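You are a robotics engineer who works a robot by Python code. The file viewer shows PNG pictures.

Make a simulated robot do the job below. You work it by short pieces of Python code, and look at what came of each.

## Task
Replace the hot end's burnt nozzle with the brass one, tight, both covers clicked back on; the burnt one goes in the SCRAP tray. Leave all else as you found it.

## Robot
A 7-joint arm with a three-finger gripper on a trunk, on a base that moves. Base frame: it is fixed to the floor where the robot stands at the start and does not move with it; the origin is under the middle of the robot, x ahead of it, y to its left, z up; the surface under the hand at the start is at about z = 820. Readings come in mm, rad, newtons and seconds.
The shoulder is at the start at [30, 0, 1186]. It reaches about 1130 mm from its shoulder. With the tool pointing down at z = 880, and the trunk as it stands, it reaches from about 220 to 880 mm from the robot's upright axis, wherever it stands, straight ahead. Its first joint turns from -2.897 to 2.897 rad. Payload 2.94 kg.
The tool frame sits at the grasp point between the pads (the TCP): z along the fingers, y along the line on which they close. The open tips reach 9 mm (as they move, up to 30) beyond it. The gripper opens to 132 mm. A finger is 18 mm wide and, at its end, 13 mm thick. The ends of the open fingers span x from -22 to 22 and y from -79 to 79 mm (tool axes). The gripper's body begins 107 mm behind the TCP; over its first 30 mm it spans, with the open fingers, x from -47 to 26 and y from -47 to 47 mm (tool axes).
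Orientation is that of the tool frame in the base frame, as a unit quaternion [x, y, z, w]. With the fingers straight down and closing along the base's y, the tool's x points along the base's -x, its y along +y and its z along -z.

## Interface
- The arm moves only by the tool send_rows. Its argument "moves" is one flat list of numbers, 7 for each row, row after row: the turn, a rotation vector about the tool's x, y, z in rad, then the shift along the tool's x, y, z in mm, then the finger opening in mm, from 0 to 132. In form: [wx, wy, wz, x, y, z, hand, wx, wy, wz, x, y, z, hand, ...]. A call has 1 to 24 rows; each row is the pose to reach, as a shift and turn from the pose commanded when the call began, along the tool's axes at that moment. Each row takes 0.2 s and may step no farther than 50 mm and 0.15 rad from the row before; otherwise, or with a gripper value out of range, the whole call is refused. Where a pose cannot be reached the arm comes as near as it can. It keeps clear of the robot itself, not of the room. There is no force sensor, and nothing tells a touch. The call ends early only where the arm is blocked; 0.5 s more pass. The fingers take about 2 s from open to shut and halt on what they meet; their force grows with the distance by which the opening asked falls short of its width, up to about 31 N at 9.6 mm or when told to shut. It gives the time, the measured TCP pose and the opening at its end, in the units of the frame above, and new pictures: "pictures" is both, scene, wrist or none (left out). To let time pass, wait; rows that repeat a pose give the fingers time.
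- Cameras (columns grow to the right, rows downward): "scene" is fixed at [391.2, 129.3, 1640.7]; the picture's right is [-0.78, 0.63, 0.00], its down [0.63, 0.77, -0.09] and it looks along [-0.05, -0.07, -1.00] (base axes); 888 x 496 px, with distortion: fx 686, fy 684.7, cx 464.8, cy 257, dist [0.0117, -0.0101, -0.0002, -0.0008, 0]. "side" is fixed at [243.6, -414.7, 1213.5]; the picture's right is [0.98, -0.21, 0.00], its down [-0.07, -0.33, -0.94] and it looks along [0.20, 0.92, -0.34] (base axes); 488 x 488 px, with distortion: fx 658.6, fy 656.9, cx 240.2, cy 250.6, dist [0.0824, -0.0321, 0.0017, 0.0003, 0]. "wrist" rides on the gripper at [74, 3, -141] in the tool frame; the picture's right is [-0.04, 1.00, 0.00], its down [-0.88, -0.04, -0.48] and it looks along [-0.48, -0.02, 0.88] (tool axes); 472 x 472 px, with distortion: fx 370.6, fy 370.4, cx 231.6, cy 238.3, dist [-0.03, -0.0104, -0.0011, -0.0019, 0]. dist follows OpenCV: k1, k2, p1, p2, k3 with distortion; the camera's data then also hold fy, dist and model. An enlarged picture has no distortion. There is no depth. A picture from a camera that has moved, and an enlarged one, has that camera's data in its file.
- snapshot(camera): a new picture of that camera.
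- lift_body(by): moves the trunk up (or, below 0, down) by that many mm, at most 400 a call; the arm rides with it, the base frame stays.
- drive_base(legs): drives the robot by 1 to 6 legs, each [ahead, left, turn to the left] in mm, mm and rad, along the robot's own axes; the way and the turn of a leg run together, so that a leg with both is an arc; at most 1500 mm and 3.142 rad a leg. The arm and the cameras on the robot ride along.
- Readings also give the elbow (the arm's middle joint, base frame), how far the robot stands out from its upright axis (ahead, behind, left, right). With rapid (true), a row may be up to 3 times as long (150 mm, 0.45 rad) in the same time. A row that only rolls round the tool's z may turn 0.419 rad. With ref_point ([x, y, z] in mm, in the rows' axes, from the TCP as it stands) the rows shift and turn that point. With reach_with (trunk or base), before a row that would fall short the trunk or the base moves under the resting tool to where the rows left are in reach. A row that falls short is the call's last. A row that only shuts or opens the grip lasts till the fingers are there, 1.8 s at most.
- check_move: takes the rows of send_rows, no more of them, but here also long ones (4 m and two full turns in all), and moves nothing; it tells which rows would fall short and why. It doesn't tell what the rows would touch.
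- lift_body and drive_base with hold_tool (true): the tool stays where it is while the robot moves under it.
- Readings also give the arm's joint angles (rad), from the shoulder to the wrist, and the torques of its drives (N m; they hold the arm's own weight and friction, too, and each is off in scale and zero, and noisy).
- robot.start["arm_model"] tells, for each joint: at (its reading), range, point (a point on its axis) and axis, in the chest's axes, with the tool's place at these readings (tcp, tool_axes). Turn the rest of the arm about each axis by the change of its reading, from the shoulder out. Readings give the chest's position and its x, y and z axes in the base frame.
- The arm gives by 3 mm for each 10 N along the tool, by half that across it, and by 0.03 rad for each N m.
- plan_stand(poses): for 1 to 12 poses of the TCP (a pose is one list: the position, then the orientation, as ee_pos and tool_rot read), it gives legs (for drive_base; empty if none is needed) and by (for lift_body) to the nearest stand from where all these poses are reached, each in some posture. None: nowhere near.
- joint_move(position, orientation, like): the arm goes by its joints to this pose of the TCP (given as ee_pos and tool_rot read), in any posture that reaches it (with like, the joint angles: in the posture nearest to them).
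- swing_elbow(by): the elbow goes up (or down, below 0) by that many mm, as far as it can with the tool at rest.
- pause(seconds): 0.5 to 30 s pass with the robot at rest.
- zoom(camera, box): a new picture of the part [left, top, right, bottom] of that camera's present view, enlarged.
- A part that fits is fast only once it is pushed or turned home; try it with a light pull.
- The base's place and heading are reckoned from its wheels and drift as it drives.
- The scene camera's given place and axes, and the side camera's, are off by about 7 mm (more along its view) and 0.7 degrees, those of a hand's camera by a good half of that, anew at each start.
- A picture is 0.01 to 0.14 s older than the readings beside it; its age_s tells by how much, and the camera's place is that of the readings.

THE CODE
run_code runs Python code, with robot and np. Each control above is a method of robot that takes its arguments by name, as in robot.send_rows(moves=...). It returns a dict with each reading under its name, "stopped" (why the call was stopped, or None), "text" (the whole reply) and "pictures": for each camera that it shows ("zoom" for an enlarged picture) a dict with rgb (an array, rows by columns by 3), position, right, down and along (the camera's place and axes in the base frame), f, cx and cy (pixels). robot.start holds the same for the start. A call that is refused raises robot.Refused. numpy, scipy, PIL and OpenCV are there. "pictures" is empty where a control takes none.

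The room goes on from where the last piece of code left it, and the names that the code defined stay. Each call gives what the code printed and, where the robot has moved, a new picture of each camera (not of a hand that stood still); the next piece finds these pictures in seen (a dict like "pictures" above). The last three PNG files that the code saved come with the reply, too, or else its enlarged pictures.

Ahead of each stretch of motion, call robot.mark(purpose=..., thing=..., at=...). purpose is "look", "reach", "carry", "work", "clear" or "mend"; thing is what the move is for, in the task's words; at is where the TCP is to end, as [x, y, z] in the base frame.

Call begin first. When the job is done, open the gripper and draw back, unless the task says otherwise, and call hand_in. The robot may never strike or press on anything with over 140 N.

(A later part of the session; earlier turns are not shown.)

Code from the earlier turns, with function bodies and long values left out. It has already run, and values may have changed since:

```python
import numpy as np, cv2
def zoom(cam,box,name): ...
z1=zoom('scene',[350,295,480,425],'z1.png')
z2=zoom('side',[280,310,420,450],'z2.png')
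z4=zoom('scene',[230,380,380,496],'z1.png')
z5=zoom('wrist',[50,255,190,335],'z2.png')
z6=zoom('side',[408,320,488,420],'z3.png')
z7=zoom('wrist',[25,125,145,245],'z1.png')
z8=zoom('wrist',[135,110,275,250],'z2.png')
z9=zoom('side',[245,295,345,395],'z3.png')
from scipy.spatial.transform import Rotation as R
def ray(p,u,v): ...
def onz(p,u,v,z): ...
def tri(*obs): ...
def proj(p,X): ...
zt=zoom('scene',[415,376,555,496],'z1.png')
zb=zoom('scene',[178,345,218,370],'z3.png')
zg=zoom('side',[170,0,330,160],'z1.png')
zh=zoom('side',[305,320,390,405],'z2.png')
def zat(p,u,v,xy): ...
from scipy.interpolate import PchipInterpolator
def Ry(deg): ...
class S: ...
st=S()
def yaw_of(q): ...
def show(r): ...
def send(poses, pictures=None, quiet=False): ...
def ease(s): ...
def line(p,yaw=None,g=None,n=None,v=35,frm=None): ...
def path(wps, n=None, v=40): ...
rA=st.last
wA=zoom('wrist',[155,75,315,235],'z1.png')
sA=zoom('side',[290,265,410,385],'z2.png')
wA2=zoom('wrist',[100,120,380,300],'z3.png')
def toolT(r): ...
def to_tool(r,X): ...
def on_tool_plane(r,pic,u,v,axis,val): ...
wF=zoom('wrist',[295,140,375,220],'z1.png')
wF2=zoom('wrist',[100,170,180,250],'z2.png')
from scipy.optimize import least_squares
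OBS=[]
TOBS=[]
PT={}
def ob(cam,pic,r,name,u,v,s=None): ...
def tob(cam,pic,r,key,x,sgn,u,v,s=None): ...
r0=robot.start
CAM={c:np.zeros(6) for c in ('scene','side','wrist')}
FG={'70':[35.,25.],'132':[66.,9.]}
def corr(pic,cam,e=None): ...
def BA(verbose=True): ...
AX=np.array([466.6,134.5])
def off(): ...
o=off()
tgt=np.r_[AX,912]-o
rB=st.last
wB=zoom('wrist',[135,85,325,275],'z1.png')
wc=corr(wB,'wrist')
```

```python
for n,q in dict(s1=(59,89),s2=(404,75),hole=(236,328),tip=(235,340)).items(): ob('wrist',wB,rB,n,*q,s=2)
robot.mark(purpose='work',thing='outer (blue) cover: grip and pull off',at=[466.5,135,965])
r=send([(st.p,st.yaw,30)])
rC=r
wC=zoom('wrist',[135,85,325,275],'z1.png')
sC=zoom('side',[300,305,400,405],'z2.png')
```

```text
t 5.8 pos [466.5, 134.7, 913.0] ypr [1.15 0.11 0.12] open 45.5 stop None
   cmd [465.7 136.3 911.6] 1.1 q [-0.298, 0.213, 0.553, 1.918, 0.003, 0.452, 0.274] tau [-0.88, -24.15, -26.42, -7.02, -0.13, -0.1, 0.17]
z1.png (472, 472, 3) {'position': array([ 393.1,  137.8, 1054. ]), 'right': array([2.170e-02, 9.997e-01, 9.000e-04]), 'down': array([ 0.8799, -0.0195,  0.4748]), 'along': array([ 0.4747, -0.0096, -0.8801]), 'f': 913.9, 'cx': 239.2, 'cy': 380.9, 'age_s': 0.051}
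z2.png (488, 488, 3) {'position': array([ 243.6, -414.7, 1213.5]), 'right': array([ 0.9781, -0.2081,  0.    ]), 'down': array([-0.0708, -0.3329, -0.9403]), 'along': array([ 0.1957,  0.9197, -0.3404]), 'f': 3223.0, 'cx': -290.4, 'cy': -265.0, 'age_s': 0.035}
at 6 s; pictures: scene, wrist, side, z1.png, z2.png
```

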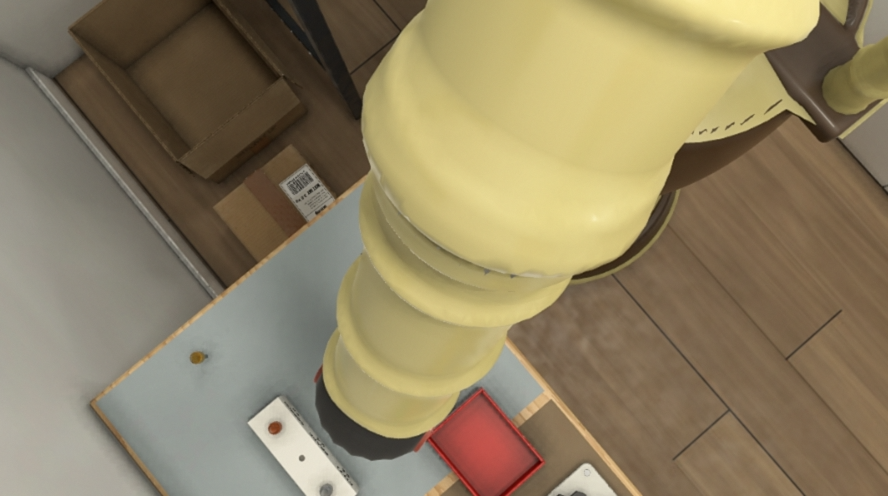

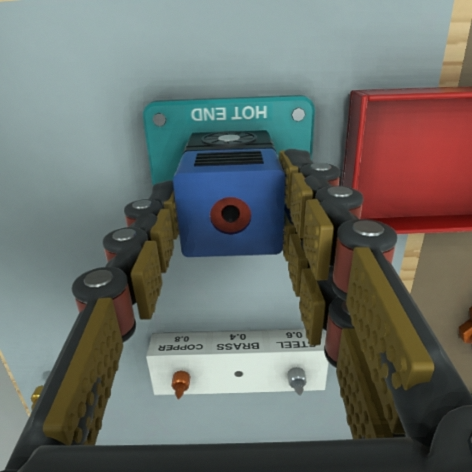

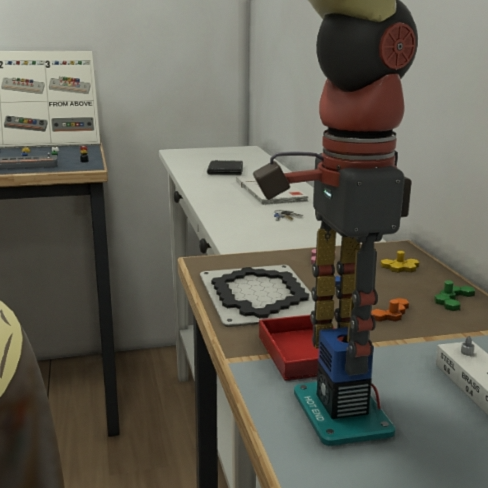

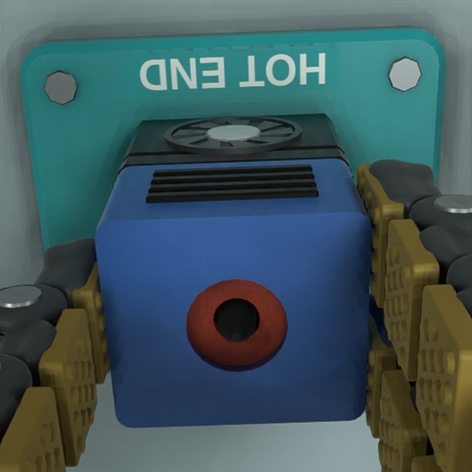

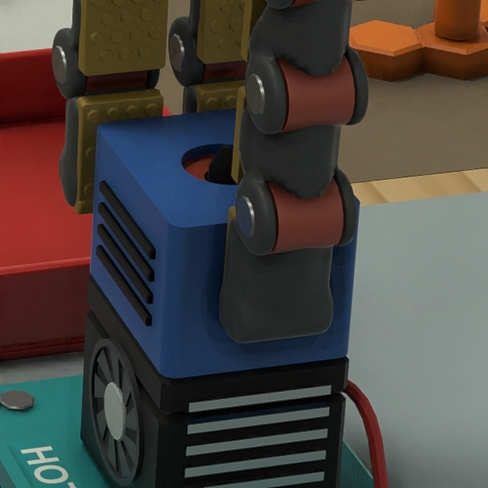

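```python
BLUE_grip=dict(meas=np.array(rC['ee_pos']),cmd=st.p.copy(),yaw=st.yaw)
p0=np.array([466.2,135.3,st.p[2]])
r=send([(p0+[0,0,dz],st.yaw,30) for dz in (2,5,8,12,17,24,33,43,51,55)])
rD=r
wD=zoom('wrist',[135,85,325,275],'z1.png')
sD=zoom('side',[295,265,405,400],'z2.png')
```

```text
t 8.2 pos [465.7, 135.9, 968.0] ypr [1.15 0.11 0.12] open 45.5 stop None
   cmd [466.2 135.3 966.6] 1.1 q [-0.297, 0.129, 0.501, 1.943, 0.003, 0.565, 0.274] tau [-0.41, -23.03, -26.98, -7.63, -0.09, 0.14, 0.08]
z1.png (472, 472, 3) {'position': array([ 395.3,  137.6, 1109.3]), 'right': array([0.0232, 0.9997, 0.0018]), 'down': array([ 0.8793, -0.0212,  0.4759]), 'along': array([ 0.4758, -0.0095, -0.8795]), 'f': 913.9, 'cx': 239.2, 'cy': 380.9, 'age_s': 0.021}
z2.png (488, 488, 3) {'position': array([ 243.6, -414.7, 1213.5]), 'right': array([ 0.9781, -0.2081,  0.    ]), 'down': array([-0.0708, -0.3329, -0.9403]), 'along': array([ 0.1957,  0.9197, -0.3404]), 'f': 2386.9, 'cx': -151.8, 'cy': -51.8, 'age_s': 0.039}
at 8 s; pictures: scene, wrist, side, z1.png, z2.png
```

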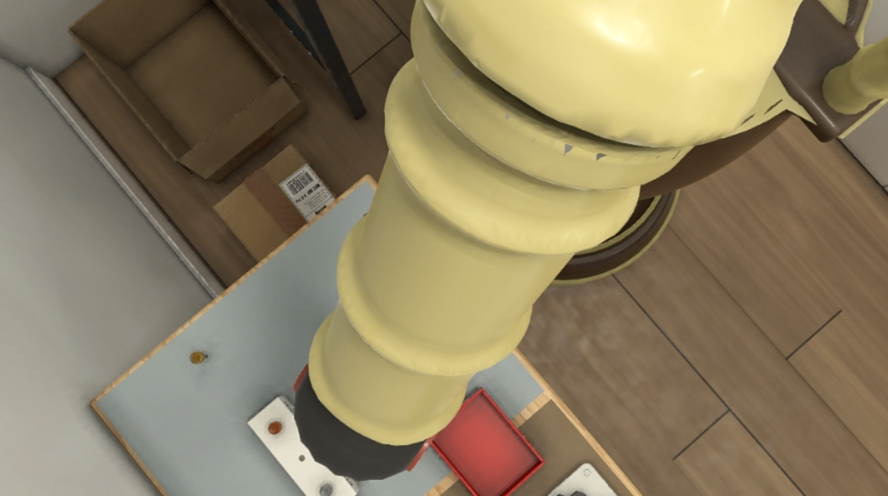

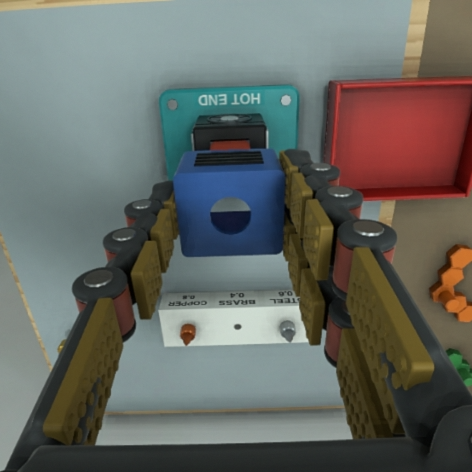

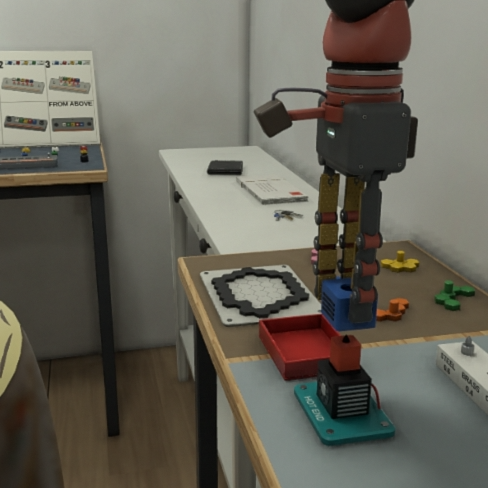

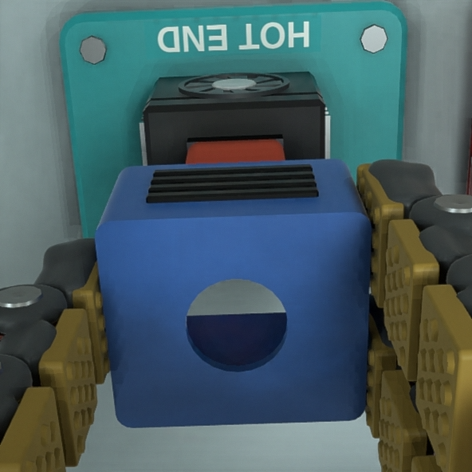

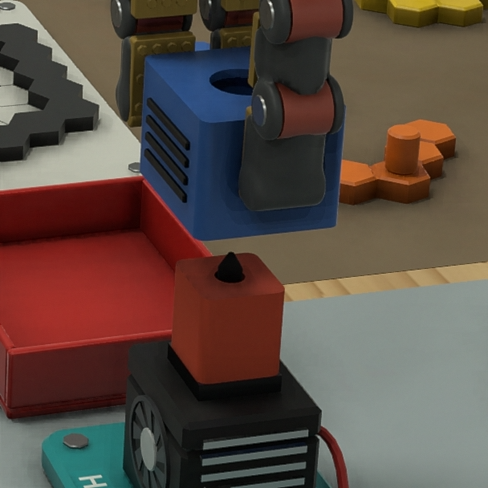

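```python
x=robot.snapshot(camera='wrist'); print(x['text']); print({a:b for a,b in x['pictures']['wrist'].items() if a!='rgb'})
print({a:b for a,b in seen['wrist'].items() if a!='rgb'})
print(rD['text'])
sE=zoom('side',[312,325,382,395],'z1.png')
sc=corr(zh,'side')
for q in [(175,181),(166,358),(393,157),(380,334)]: print(q,zat(sc,*q,(447.3,111.8) if q[0]<200 else (487,112.6)))
c0=corr(robot.start['pictures']['scene'],'scene')
for q in [(370,177),(92,403),(548,393)]: print(onz(c0,*q,820).round(1))
sT=zoom('side',[290,390,410,470],'z2.png')
```

```text
taken
{'position': array([ 395.3,  137.6, 1109.3]), 'right': array([0.0232, 0.9997, 0.0018]), 'down': array([ 0.8793, -0.0212,  0.4759]), 'along': array([ 0.4758, -0.0095, -0.8795]), 'f': 370.6, 'cx': 231.6, 'cy': 238.3, 'fy': 370.4, 'dist': array([-0.03  , -0.0104, -0.0011, -0.0019,  0.    ]), 'model': 'radial', 'age_s': 0.021}
{'position': array([ 395.3,  137.6, 1109.3]), 'right': array([0.0232, 0.9997, 0.0018]), 'down': array([ 0.8793, -0.0212,  0.4759]), 'along': array([ 0.4758, -0.0095, -0.8795]), 'f': 370.6, 'cx': 231.6, 'cy': 238.3, 'fy': 370.4, 'dist': array([-0.03  , -0.0104, -0.0011, -0.0019,  0.    ]), 'model': 'radial', 'age_s': 0.021}
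time: 8.2
ee_pos: [465.7, 135.9, 968.0]
tool_rot: [-0.01, 1.0, 0.001, -0.001]
opening: 45.5
joint angles: [-0.297, 0.129, 0.501, 1.943, 0.003, 0.565, 0.274]
joint torques: [-0.41, -23.03, -26.98, -7.63, -0.09, 0.14, 0.08]
elbow: [218.8, 58.8, 1562.4]
joints allow a turn about the tool's z of: [2.618, -3.142]
trunk travel left (down, up): [-250.0, 290.0]
robot x, y, heading: [0.2, -0.5, 0.004]
stands out: [528.0, 270.0, 278.0, 270.0]
chest position: [4.5, 3.4, 1185.7]
chest axes: [[1.0, 0.0, -0.0038], [0.0, 1.0, -0.002], [0.0038, 0.002, 1.0]]
z1.png (488, 488, 3) {'position': array([ 243.6, -414.7, 1213.5]), 'right': array([ 0.9781, -0.2081,  0.    ]), 'down': array([-0.0708, -0.3329, -0.9403]), 'along': array([ 0.1957,  0.9197, -0.3404]), 'f': 4605.3, 'cx': -499.0, 'cy': -518.5, 'age_s': 0.039}
(175, 181) [447.4 111.7 908. ]
(166, 358) [447.8 111.6 874.4]
(393, 157) [486.4 112.9 907.8]
(380, 334) [486.7 112.7 873.8]
[372.4 -72.8 820. ]
[792.  -66.8 820. ]
[370.6 262.1 820. ]
z2.png (488, 488, 3) {'position': array([ 243.6, -414.7, 1213.5]), 'right': array([ 0.9781, -0.2081,  0.    ]), 'down': array([-0.0708, -0.3329, -0.9403]), 'along': array([ 0.1957,  0.9197, -0.3404]), 'f': 2702.9, 'cx': -202.4, 'cy': -486.6, 'age_s': 0.039}
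at 8 s; pictures: z1.png, z2.png
```

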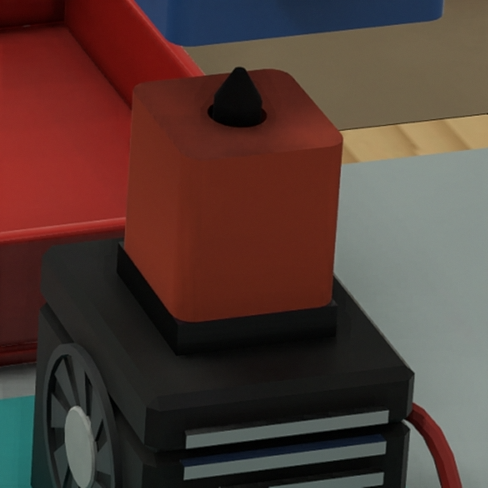

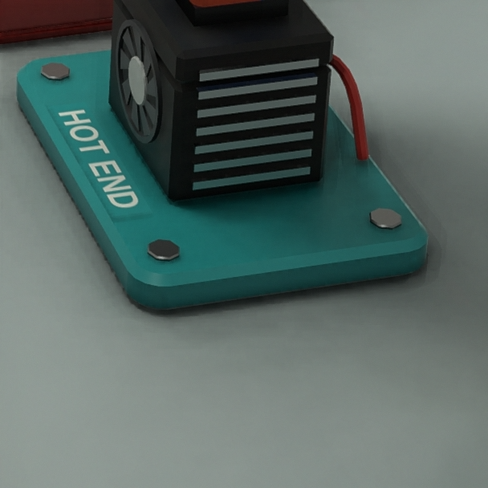

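```python
sc=corr(sT,'side')
def ony(p,u,v,y):
    o,d=ray(p,u,v); return (o+d*(y-o[1])/d[1]).round(1)
print(onz(sc,290,262,831.5), ony(sc,290,294,onz(sc,290,262,831.5)[1]-1.5))
BLUE_park=np.array([455,20,858.0])
robot.mark(purpose='carry',thing='outer (blue) cover to the table',at=list(BLUE_park))
r=send(path([([461,85,962],1.1,30),([455,25,915],1.1,30),([455,20,866],1.1,30)],n=9)+[([455,20,862],1.1,30),([455,20,859],1.1,30),([455,20,857.3],1.1,30)])
w=zoom('wrist',[135,85,325,275],'z1.png')
s=zoom('side',[320,388,420,488],'z2.png')
```

```text
[467.91113295  84.78030082 831.5       ] [467.9  83.3 823.6]
t 10.8 pos [454.5, 18.2, 861.1] ypr [1.03 0.11 0.12] open 45.5 stop None
   cmd [455.   20.  857.3] 1.1 q [-0.04, 0.248, 0.642, 1.941, 0.007, 0.311, 0.014] tau [-1.04, -20.35, -22.38, -4.74, -0.07, -0.64, 0.17]
z1.png (472, 472, 3) {'position': array([ 381.9,   20.7, 1001.2]), 'right': array([0.0227, 0.9997, 0.0012]), 'down': array([ 0.8799, -0.0206,  0.4747]), 'along': array([ 0.4746, -0.0098, -0.8801]), 'f': 913.9, 'cx': 239.2, 'cy': 380.9, 'age_s': 0.024}
z2.png (488, 488, 3) {'position': array([ 243.6, -414.7, 1213.5]), 'right': array([ 0.9781, -0.2081,  0.    ]), 'down': array([-0.0708, -0.3329, -0.9403]), 'along': array([ 0.1957,  0.9197, -0.3404]), 'f': 3239.0, 'cx': -387.7, 'cy': -669.0, 'age_s': 0.042}
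at 11 s; pictures: scene, wrist, side, z1.png, z2.png
```

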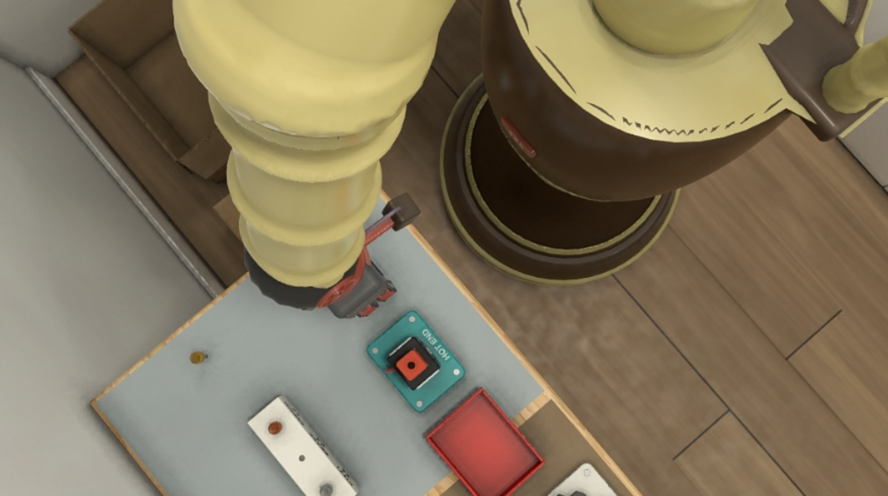

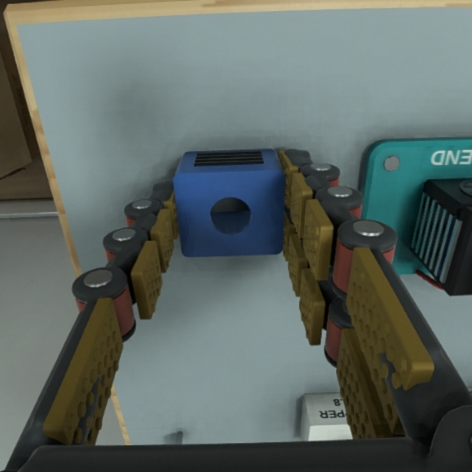

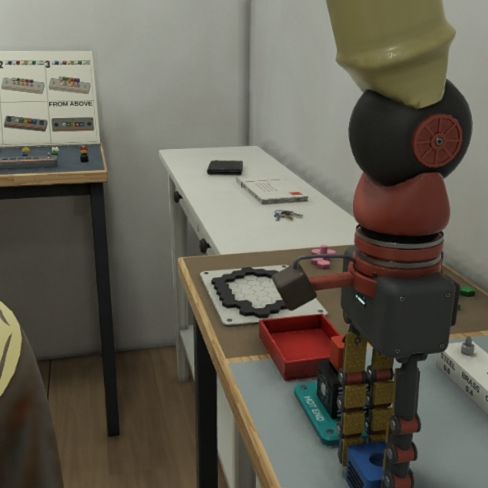

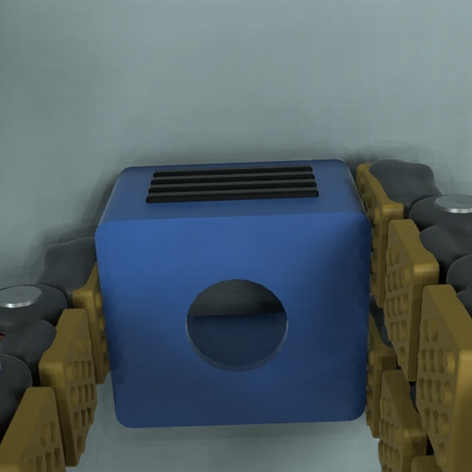

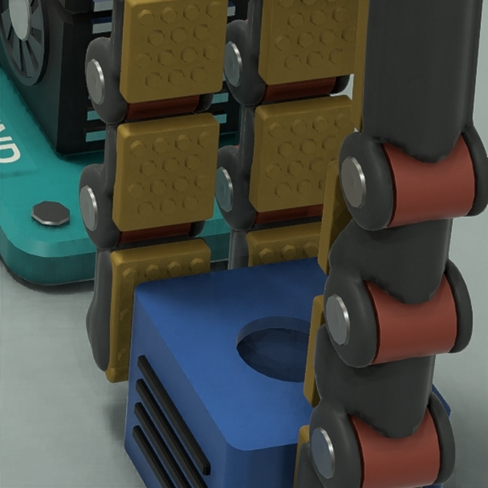

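```python
BLUE_put=dict(meas=np.array(r['ee_pos']),cmd=st.p.copy(),yaw=st.yaw,pic=w)
zS=zoom('scene',[381,345,441,385],'z1.png')
sc=corr(sE,'side')
for q in [(190,159),(343,140),(133,88),(285,70),(238,112)]: print(q,onz(sc,*q,904).round(1))
print(zat(sc,238,112,AX),zat(sc,239,68,AX))
```

```text
z1.png (498, 888, 3) {'position': array([ 391.2,  129.3, 1640.7]), 'right': array([-0.775 ,  0.6319,  0.    ]), 'down': array([ 0.6296,  0.7722, -0.0858]), 'along': array([-0.0542, -0.0665, -0.9963]), 'f': 8538.9, 'cx': 1113.2, 'cy': -1097.2, 'age_s': 0.028}
(190, 159) [456.3 125.  904. ]
(343, 140) [479.5 126.1 904. ]
(133, 88) [455.6 146.8 904. ]
(285, 70) [479.2 147.8 904. ]
(238, 112) [467.9 136.9 904. ]
[466.9 134.4 905.4] [466.6 134.5 912.3]
at 11 s; pictures: z1.png
```

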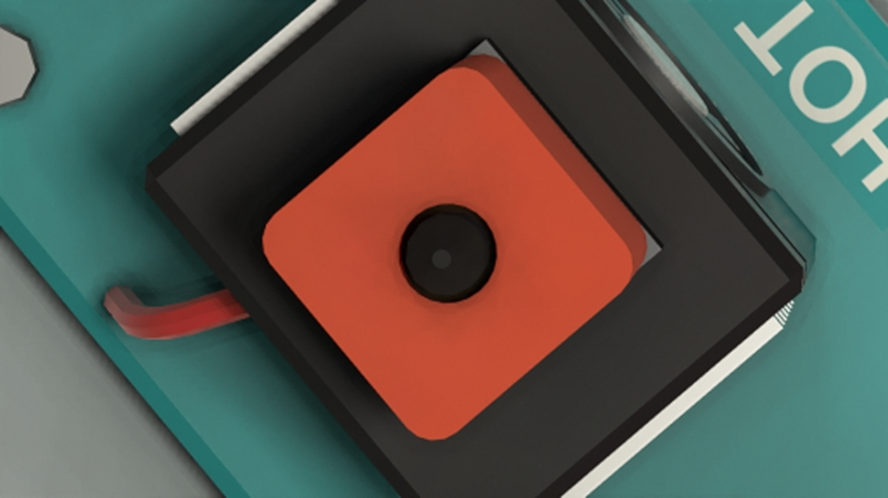

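```python
print(zat(sc,180,320,(455.5,123)),zat(sc,180,353,(454.5,122)))
robot.mark(purpose='clear',thing='outer (blue) cover',at=[455,20,900])
r=send([([455,19,859.5],1.1,52),([455,19,860],1.1,60)],pictures='wrist')
BLUE_rel=r
robot.mark(purpose='reach',thing='inner (red) cover',at=[466.6,134.5,914])
r=send(path([([455,20,900],1.1,60),([458,55,950],1.1,55),([465,120,957],1.1,48),([466.3,134.3,940],1.1,45),([466.3,134.5,913],1.1,44)],n=14))
rE=r
wE=zoom('wrist',[155,105,305,255],'z1.png')
sE2=zoom('side',[305,310,395,400],'z2.png')
```

```text
[455.6 123.  879.6] [455.4 121.6 875. ]
t 11.7 pos [455.1, 17.4, 861.5] ypr [1.15 0.11 0.  ] open 59.8 stop None
   cmd [455.  19. 860.] 1.1 q [-0.038, 0.248, 0.641, 1.939, 0.003, 0.312, 0.016] tau [-0.47, -24.18, -24.99, -4.91, -0.11, 0.04, 0.16]
t 14.8 pos [466.7, 132.8, 912.5] ypr [ 1.03  0.12 -0.23] open 44.1 stop None
   cmd [466.3 134.5 913. ] 1.1 q [-0.297, 0.204, 0.571, 1.906, -0.005, 0.459, 0.281] tau [-0.24, -24.36, -26.2, -7.05, -0.09, -0.15, 0.17]
z1.png (472, 472, 3) {'position': array([ 394.3,  137.4, 1054.6]), 'right': array([ 0.0241,  0.9997, -0.0044]), 'down': array([ 0.8803, -0.0192,  0.4739]), 'along': array([ 0.4737, -0.0154, -0.8805]), 'f': 1159.7, 'cx': 240.4, 'cy': 419.4, 'age_s': 0.03}
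z2.png (488, 488, 3) {'position': array([ 243.6, -414.7, 1213.5]), 'right': array([ 0.9781, -0.2081,  0.    ]), 'down': array([-0.0708, -0.3329, -0.9403]), 'along': array([ 0.1957,  0.9197, -0.3404]), 'f': 3582.4, 'cx': -350.0, 'cy': -321.7, 'age_s': 0.048}
at 15 s; pictures: scene, wrist, side, z1.png, z2.png
```

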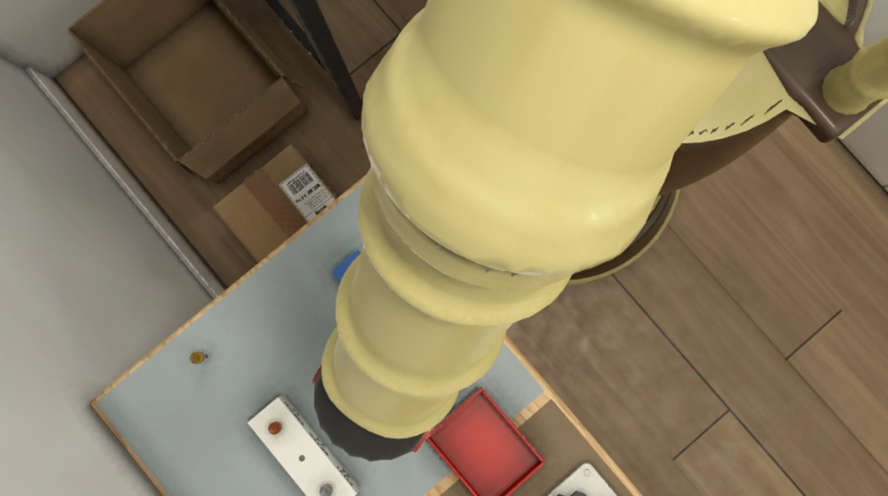

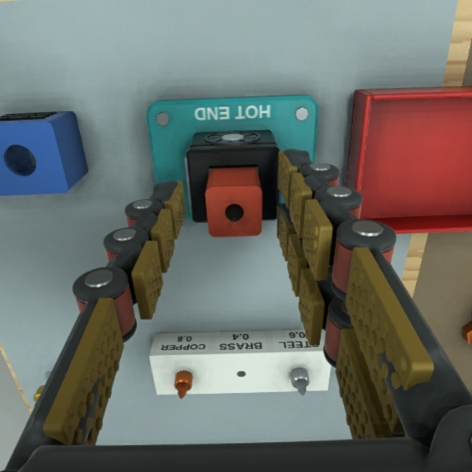

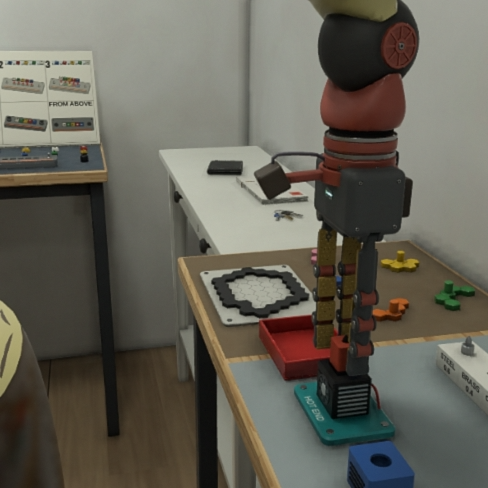

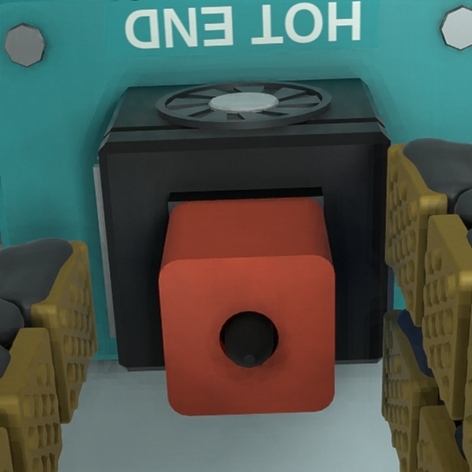

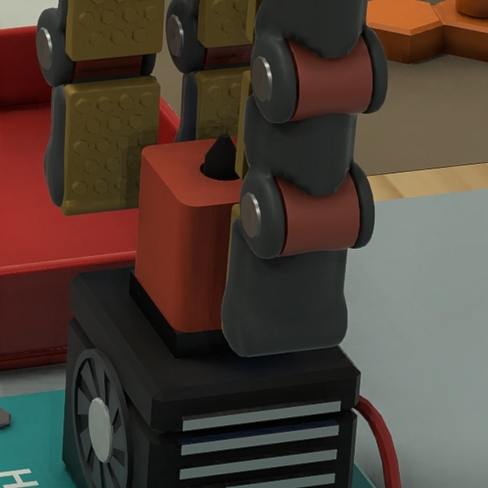

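```python
robot.mark(purpose='work',thing='inner (red) cover: grip and pull off',at=[466.5,134.6,962])
r=send([([466.2,136.0,914.5],1.1,36),([466.2,136.0,914.5],1.1,10)])
rF=r
wF3=zoom('wrist',[135,85,325,275],'z1.png')
sF=zoom('side',[305,310,395,400],'z2.png')
```

```text
t 16.1 pos [466.2, 135.6, 915.5] ypr [ 1.03  0.12 -0.23] open 24.1 stop None
   cmd [466.2 136.  914.5] 1.1 q [-0.302, 0.202, 0.569, 1.906, -0.007, 0.464, 0.288] tau [-1.43, -24.51, -28.65, -7.18, -0.14, -0.31, 0.11]
z1.png (472, 472, 3) {'position': array([ 393.6,  137.4, 1055.8]), 'right': array([ 0.0254,  0.9997, -0.0054]), 'down': array([ 0.881 , -0.0199,  0.4727]), 'along': array([ 0.4725, -0.0167, -0.8812]), 'f': 913.9, 'cx': 239.2, 'cy': 380.9, 'age_s': 0.031}
z2.png (488, 488, 3) {'position': array([ 243.6, -414.7, 1213.5]), 'right': array([ 0.9781, -0.2081,  0.    ]), 'down': array([-0.0708, -0.3329, -0.9403]), 'along': array([ 0.1957,  0.9197, -0.3404]), 'f': 3582.4, 'cx': -350.0, 'cy': -321.7, 'age_s': 0.049}
at 16 s; pictures: scene, wrist, side, z1.png, z2.png
```

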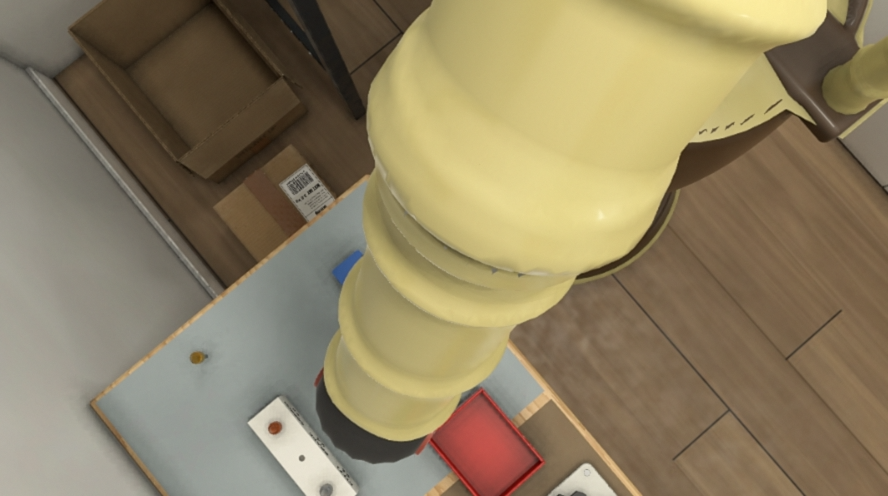

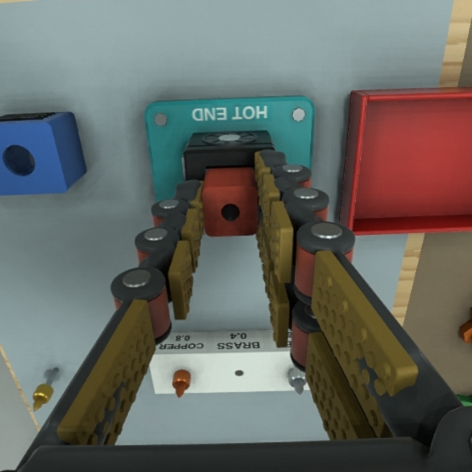

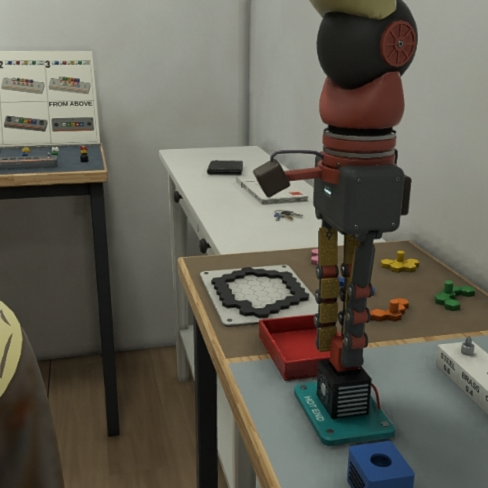

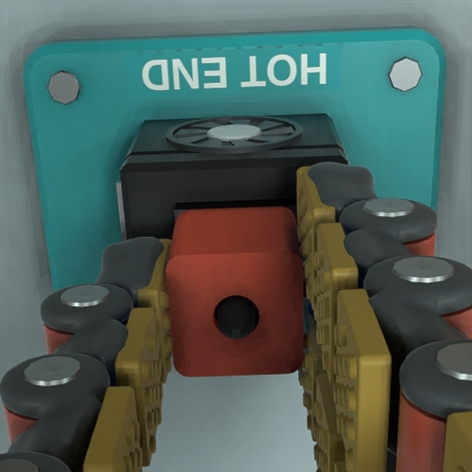

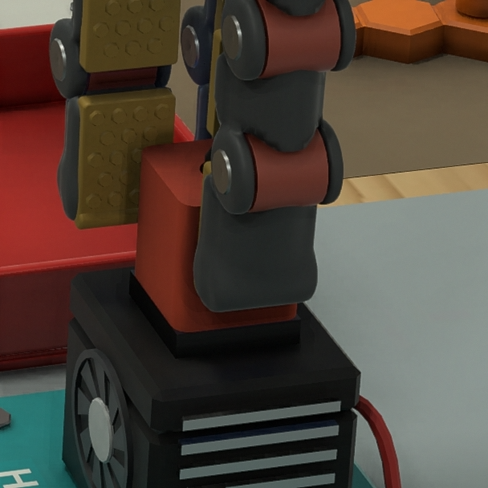

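```python
wN=zoom('wrist',[15,355,80,420],'z3.png')
RED_grip=dict(meas=np.array(rF['ee_pos']),cmd=st.p.copy(),yaw=st.yaw)
p0=np.array([466.6,135.2,st.p[2]])
r=send([(p0+[0,0,dz],st.yaw,10) for dz in (2,5,8,12,17,24,33,42,48,50)])
rG=r
wG=zoom('wrist',[135,85,325,275],'z1.png')
sG=zoom('side',[305,295,395,385],'z2.png')
```

```text
z3.png (472, 472, 3) {'position': array([ 393.6,  137.4, 1055.8]), 'right': array([ 0.0254,  0.9997, -0.0054]), 'down': array([ 0.881 , -0.0199,  0.4727]), 'along': array([ 0.4725, -0.0167, -0.8812]), 'f': 2567.1, 'cx': 1529.2, 'cy': -816.1, 'age_s': 0.031}
t 18.5 pos [466.8, 134.4, 965.5] ypr [1.03 0.11 0.  ] open 24.1 stop None
   cmd [466.6 135.2 964.5] 1.1 q [-0.295, 0.124, 0.52, 1.93, 0.003, 0.565, 0.272] tau [-0.01, -22.13, -26.42, -7.8, -0.11, 0.0, 0.1]
z1.png (472, 472, 3) {'position': array([ 394.5,  136.2, 1105.8]), 'right': array([0.0254, 0.9997, 0.0013]), 'down': array([ 0.8804, -0.023 ,  0.4738]), 'along': array([ 0.4737, -0.0109, -0.8806]), 'f': 913.9, 'cx': 239.2, 'cy': 380.9, 'age_s': 0.051}
z2.png (488, 488, 3) {'position': array([ 243.6, -414.7, 1213.5]), 'right': array([ 0.9781, -0.2081,  0.    ]), 'down': array([-0.0708, -0.3329, -0.9403]), 'along': array([ 0.1957,  0.9197, -0.3404]), 'f': 3579.2, 'cx': -349.7, 'cy': -240.3, 'age_s': 0.036}
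at 18 s; pictures: scene, wrist, side, z3.png, z1.png, z2.png
```

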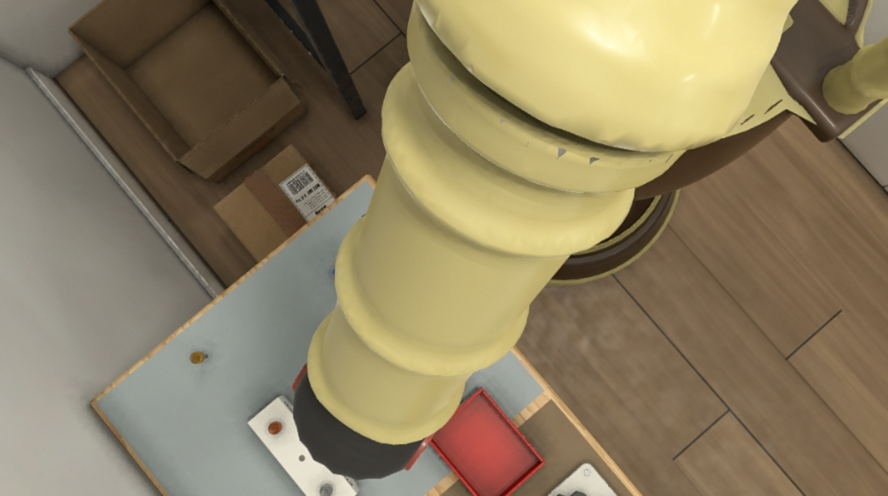

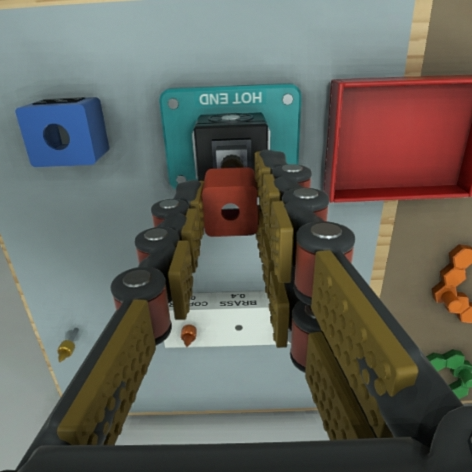

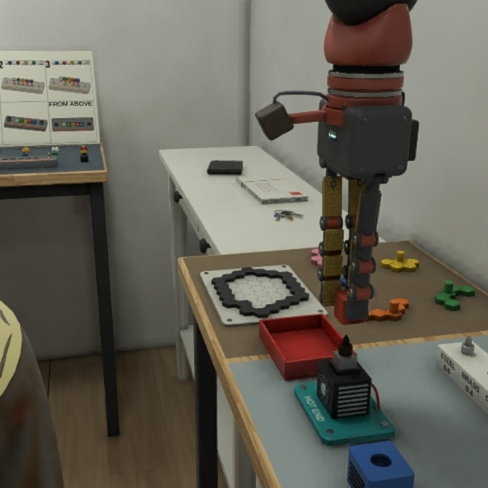

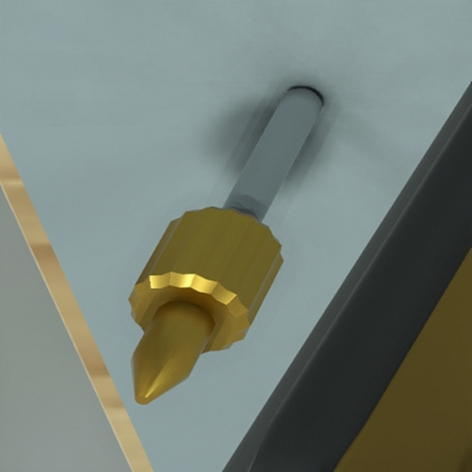

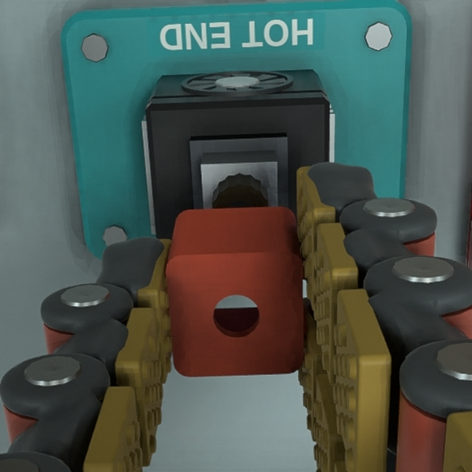

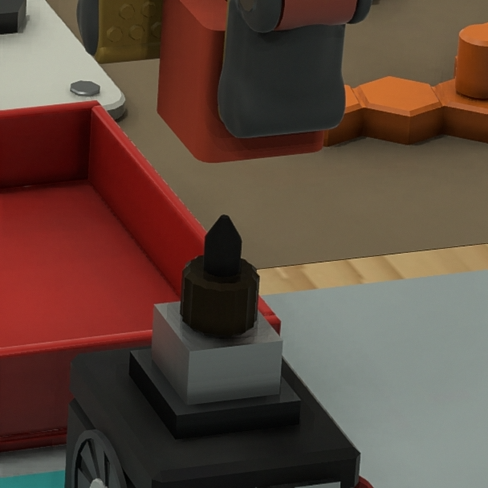

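```python
sH=zoom('side',[325,328,370,378],'z2.png')
wN2=zoom('wrist',[40,310,100,370],'z3.png')
robot.mark(purpose='carry',thing='inner (red) cover to the table',at=[525,25,858])
r=send(path([([490,90,960],1.1,10),([523,30,912],1.1,10),([525,26,865],1.1,10)],n=9)+[([525,26,861],1.1,10),([525,26,858.3],1.1,10),([525,26,856.7],1.1,10)])
wR=zoom('wrist',[135,85,325,275],'z1.png')
```

```text
z2.png (488, 488, 3) {'position': array([ 243.6, -414.7, 1213.5]), 'right': array([ 0.9781, -0.2081,  0.    ]), 'down': array([-0.0708, -0.3329, -0.9403]), 'along': array([ 0.1957,  0.9197, -0.3404]), 'f': 6446.0, 'cx': -801.1, 'cy': -755.4, 'age_s': 0.036}
z3.png (472, 472, 3) {'position': array([ 394.5,  136.2, 1105.8]), 'right': array([0.0254, 0.9997, 0.0013]), 'down': array([ 0.8804, -0.023 ,  0.4738]), 'along': array([ 0.4737, -0.0109, -0.8806]), 'f': 2838.1, 'cx': 1483.4, 'cy': -551.8, 'age_s': 0.051}
t 21.2 pos [525.7, 24.7, 858.8] ypr [1.03 0.11 0.  ] open 24.1 stop None
   cmd [525.   26.  856.7] 1.1 q [-0.049, 0.363, 0.595, 1.766, 0.0, 0.414, 0.03] tau [-0.76, -27.81, -27.04, -6.32, -0.02, -0.04, 0.03]
z1.png (472, 472, 3) {'position': array([453.4,  28.4, 998.8]), 'right': array([ 0.0226,  0.9997, -0.0021]), 'down': array([ 0.8799, -0.0189,  0.4746]), 'along': array([ 0.4745, -0.0126, -0.8802]), 'f': 913.9, 'cx': 239.2, 'cy': 380.9, 'age_s': 0.038}
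at 21 s; pictures: scene, wrist, side, z2.png, z3.png, z1.png
```

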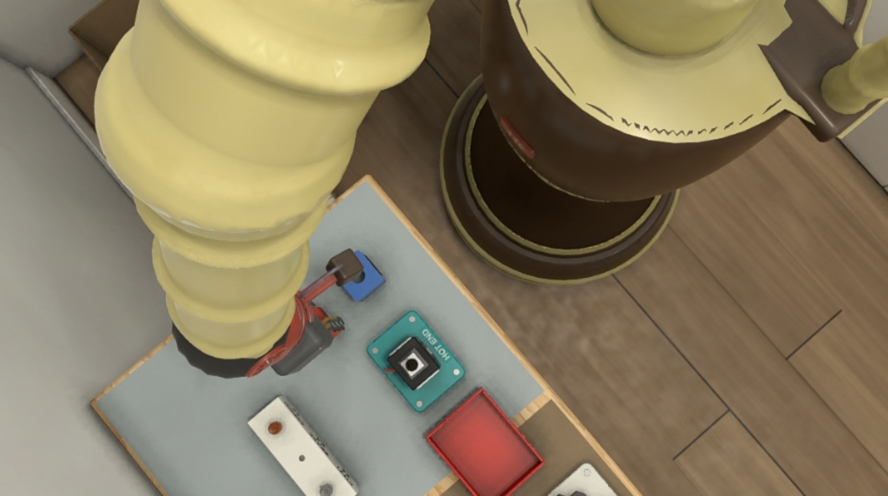

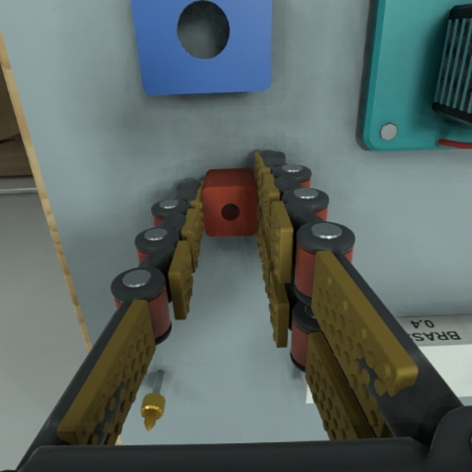

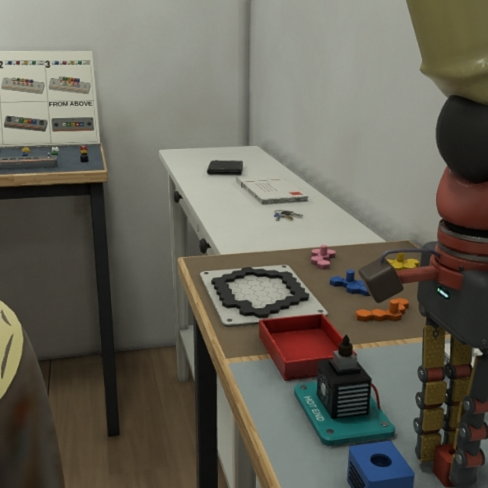

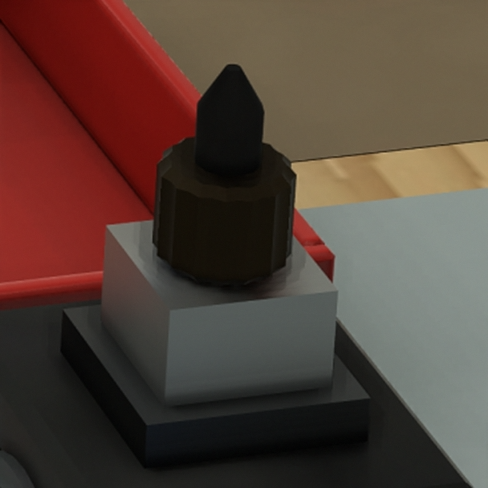

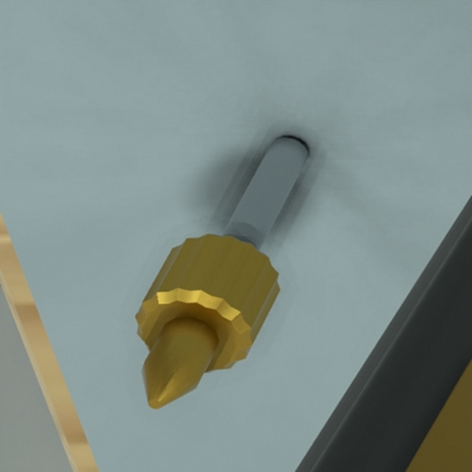

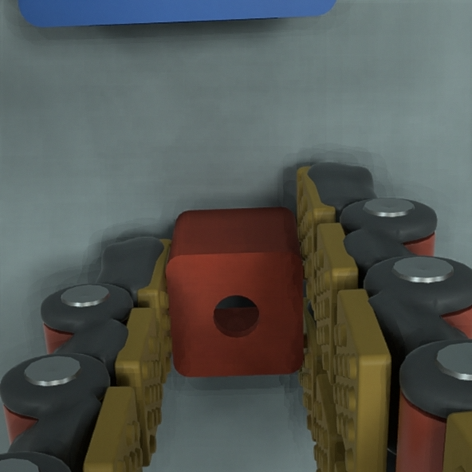

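```python
rR=st.last
RED_put=dict(meas=np.array(rR['ee_pos']),cmd=st.p.copy(),yaw=st.yaw,pic=wR)
wN3=zoom('wrist',[120,362,192,434],'z3.png')
zN=zoom('scene',[391,350,431,380],'z2.png')
sc=corr(sH,'side')
print('tip',zat(sc,233,66,AX),'head top',zat(sc,227,166,AX),'head bot',zat(sc,222,251,AX))
print('block top corners',[onz(sc,*q,889).round(1) for q in [(106,226),(170,311),(336,291)]])
print('head dia',(296-153)/6446*np.dot(np.r_[AX,895]-sc['position'],sc['along']))
sc=corr(sF,'side')
for q in [(77,229)]: print('fingertip',on_tool_plane(rF,sc,*q,1,12.5))
sc=corr(sE2,'side')
for q in [(63,215)]: print('fingertip',on_tool_plane(rE,sc,*q,1,22.3))
sc=corr(sC,'side')
for q in [(76,215)]: print('fingertip',on_tool_plane(rC,sc,*q,1,23))
```

```text
z3.png (472, 472, 3) {'position': array([453.4,  28.4, 998.8]), 'right': array([ 0.0226,  0.9997, -0.0021]), 'down': array([ 0.8799, -0.0189,  0.4746]), 'along': array([ 0.4745, -0.0126, -0.8802]), 'f': 2356.9, 'cx': 720.7, 'cy': -790.5, 'age_s': 0.038}
z2.png (498, 888, 3) {'position': array([ 391.2,  129.3, 1640.7]), 'right': array([-0.775 ,  0.6319,  0.    ]), 'down': array([ 0.6296,  0.7722, -0.0858]), 'along': array([-0.0542, -0.0665, -0.9963]), 'f': 10531.3, 'cx': 1269.3, 'cy': -1411.3, 'age_s': 0.042}
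tip [466.7 134.5 912.3] head top [466.8 134.4 901. ] head bot [466.9 134.4 891.2]
block top corners [array([458.5, 145.5, 889. ]), array([458.9, 127.4, 889. ]), array([476.9, 128. , 889. ])]
head dia 14.5889357873699
fingertip [21.8 12.5 27.2]
fingertip [22.5 22.3 24.9]
fingertip [22.5 23.  26.3]
at 21 s; pictures: z3.png, z2.png
```

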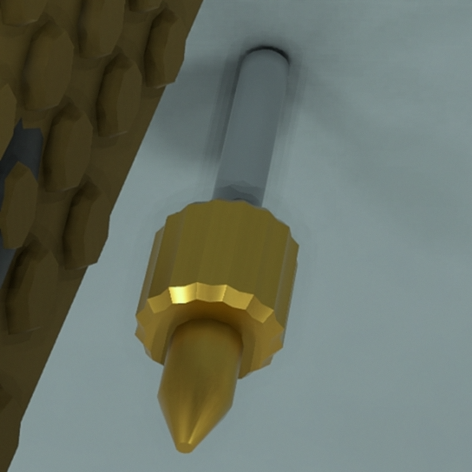

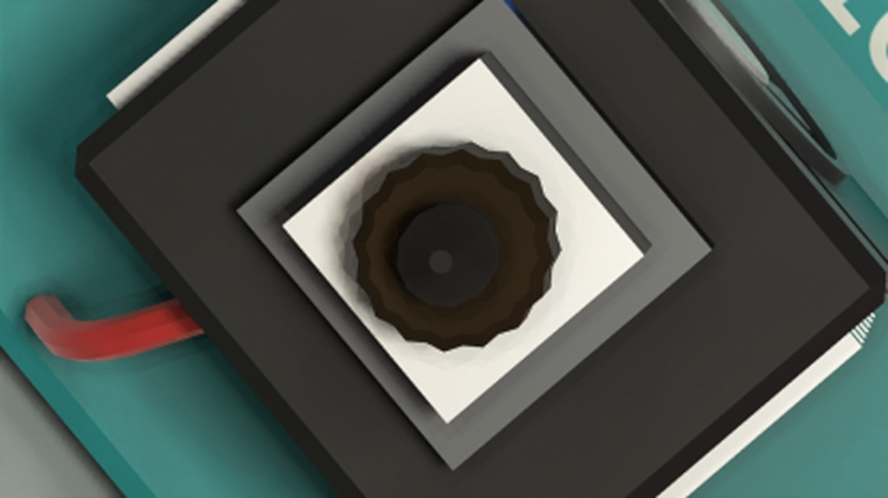

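```python
ob('wrist',wN,rF,'btip',142,401,s=8); ob('wrist',wN2,rG,'btip',156,405,s=8); ob('wrist',wN3,rR,'btip',185,449,s=8); ob('scene',zb,r0,'btip',349,263)
ob('wrist',wN,rF,'bfoot',304,102,s=8); ob('wrist',wN2,rG,'bfoot',289,153,s=8); ob('wrist',wN3,rR,'bfoot',265,62,s=8); ob('scene',zb,r0,'bfoot',567,231)
BA()
robot.mark(purpose='clear',thing='inner (red) cover',at=[525,26,890])
r=send([([525,25.5,858],1.1,32),([525,25.5,858],1.1,38),([525,25.5,866],1.1,38),([525,25.5,888],1.1,38)],pictures='wrist')
RED_rel=r
robot.mark(purpose='reach',thing='burnt nozzle',at=[466.6,134.5,921])
n=21
P=np.array([[525,25.5,888],[518,38,930],[492,88,957],[470,128,955],[466.6,134.5,940],[466.6,134.5,921]],float)
s=np.r_[0,np.cumsum(np.linalg.norm(np.diff(P,axis=0),axis=1))]; f=PchipInterpolator(s,P)
wts=np.r_[0.5,np.ones(n-4),0.6,0.25,0]; ys=1.1+(-145-1.1)*np.cumsum(wts)/wts.sum()
print(np.radians(np.diff(ys)).min())
u=np.arange(1,n+1)/n; ss=s[-1]*(1-(1-u)**1.6)
r=send([(f(a),float(y),34) for a,y in zip(ss,ys)])
rH=r
wH=zoom('wrist',[155,105,305,255],'z1.png')
sH2=zoom('side',[310,310,385,385],'z2.png')
```

```text
cost 20.908574615693034 137
scene [-1.6  0.2  1.4] [-0.01  0.23  0.08]
side [-4.4 -0.   0.4] [-0.09  0.28 -0.52]
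wrist [-0.2  3.7  2.1] [-0.49  0.12 -0.14]
bfoot [654.5 -25.  825.2]
btip [654.3 -24.9 868.1]
hole [466.9 134.8 909.8]
rack [632.7 137.7 851.1]
s1 [440.1  94.  834.3]
s2 [438.6 174.4 834.1]
s3 [494.9 175.4 834.5]
s4 [496.1  94.9 834.4]
steel [632.1 183.  872.2]
tip [466.8 134.6 914. ]
tr1 [427.2 206.9 847.9]
tr2 [425.5 314.5 846.7]
{'132': array([65.7,  3.5]), '70': array([35.4, 23.2])}
  res wrist steel [ 2.7 -0.1]
  res wrist tr1 [2.8 0.7]
  res wrist btip [-2.  -0.2]
t 22.9 pos [524.5, 26.1, 889.8] ypr [ 1.03  0.   -0.11] open 38.1 stop None
   cmd [525.   25.5 888. ] 1.1 q [-0.049, 0.307, 0.571, 1.792, 0.0, 0.468, 0.03] tau [-1.1, -26.27, -27.57, -6.88, -0.02, 0.06, 0.03]
-0.1389605469843987
t 27.3 pos [466.0, 133.8, 921.9] ypr [-1.4509e+02 -3.6000e-01  1.0000e-02] open 33.6 stop None
   cmd [466.6 134.5 921. ] -145.0 q [-0.297, 0.183, 0.586, 1.894, 0.0, 0.478, 2.827] tau [-1.0, -24.28, -27.59, -7.09, -0.12, 0.06, 0.16]
z1.png (472, 472, 3) {'position': array([ 532.2,  174.7, 1062. ]), 'right': array([ 0.5381, -0.8429, -0.0024]), 'down': array([-0.7388, -0.4732,  0.4798]), 'along': array([-0.4055, -0.2564, -0.8774]), 'f': 1159.7, 'cx': 240.4, 'cy': 419.4, 'age_s': 0.047}
z2.png (488, 488, 3) {'position': array([ 243.6, -414.7, 1213.5]), 'right': array([ 0.9781, -0.2081,  0.    ]), 'down': array([-0.0708, -0.3329, -0.9403]), 'along': array([ 0.1957,  0.9197, -0.3404]), 'f': 4297.4, 'cx': -452.8, 'cy': -386.4, 'age_s': 0.031}
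at 27 s; pictures: scene, wrist, side, z1.png, z2.png
```

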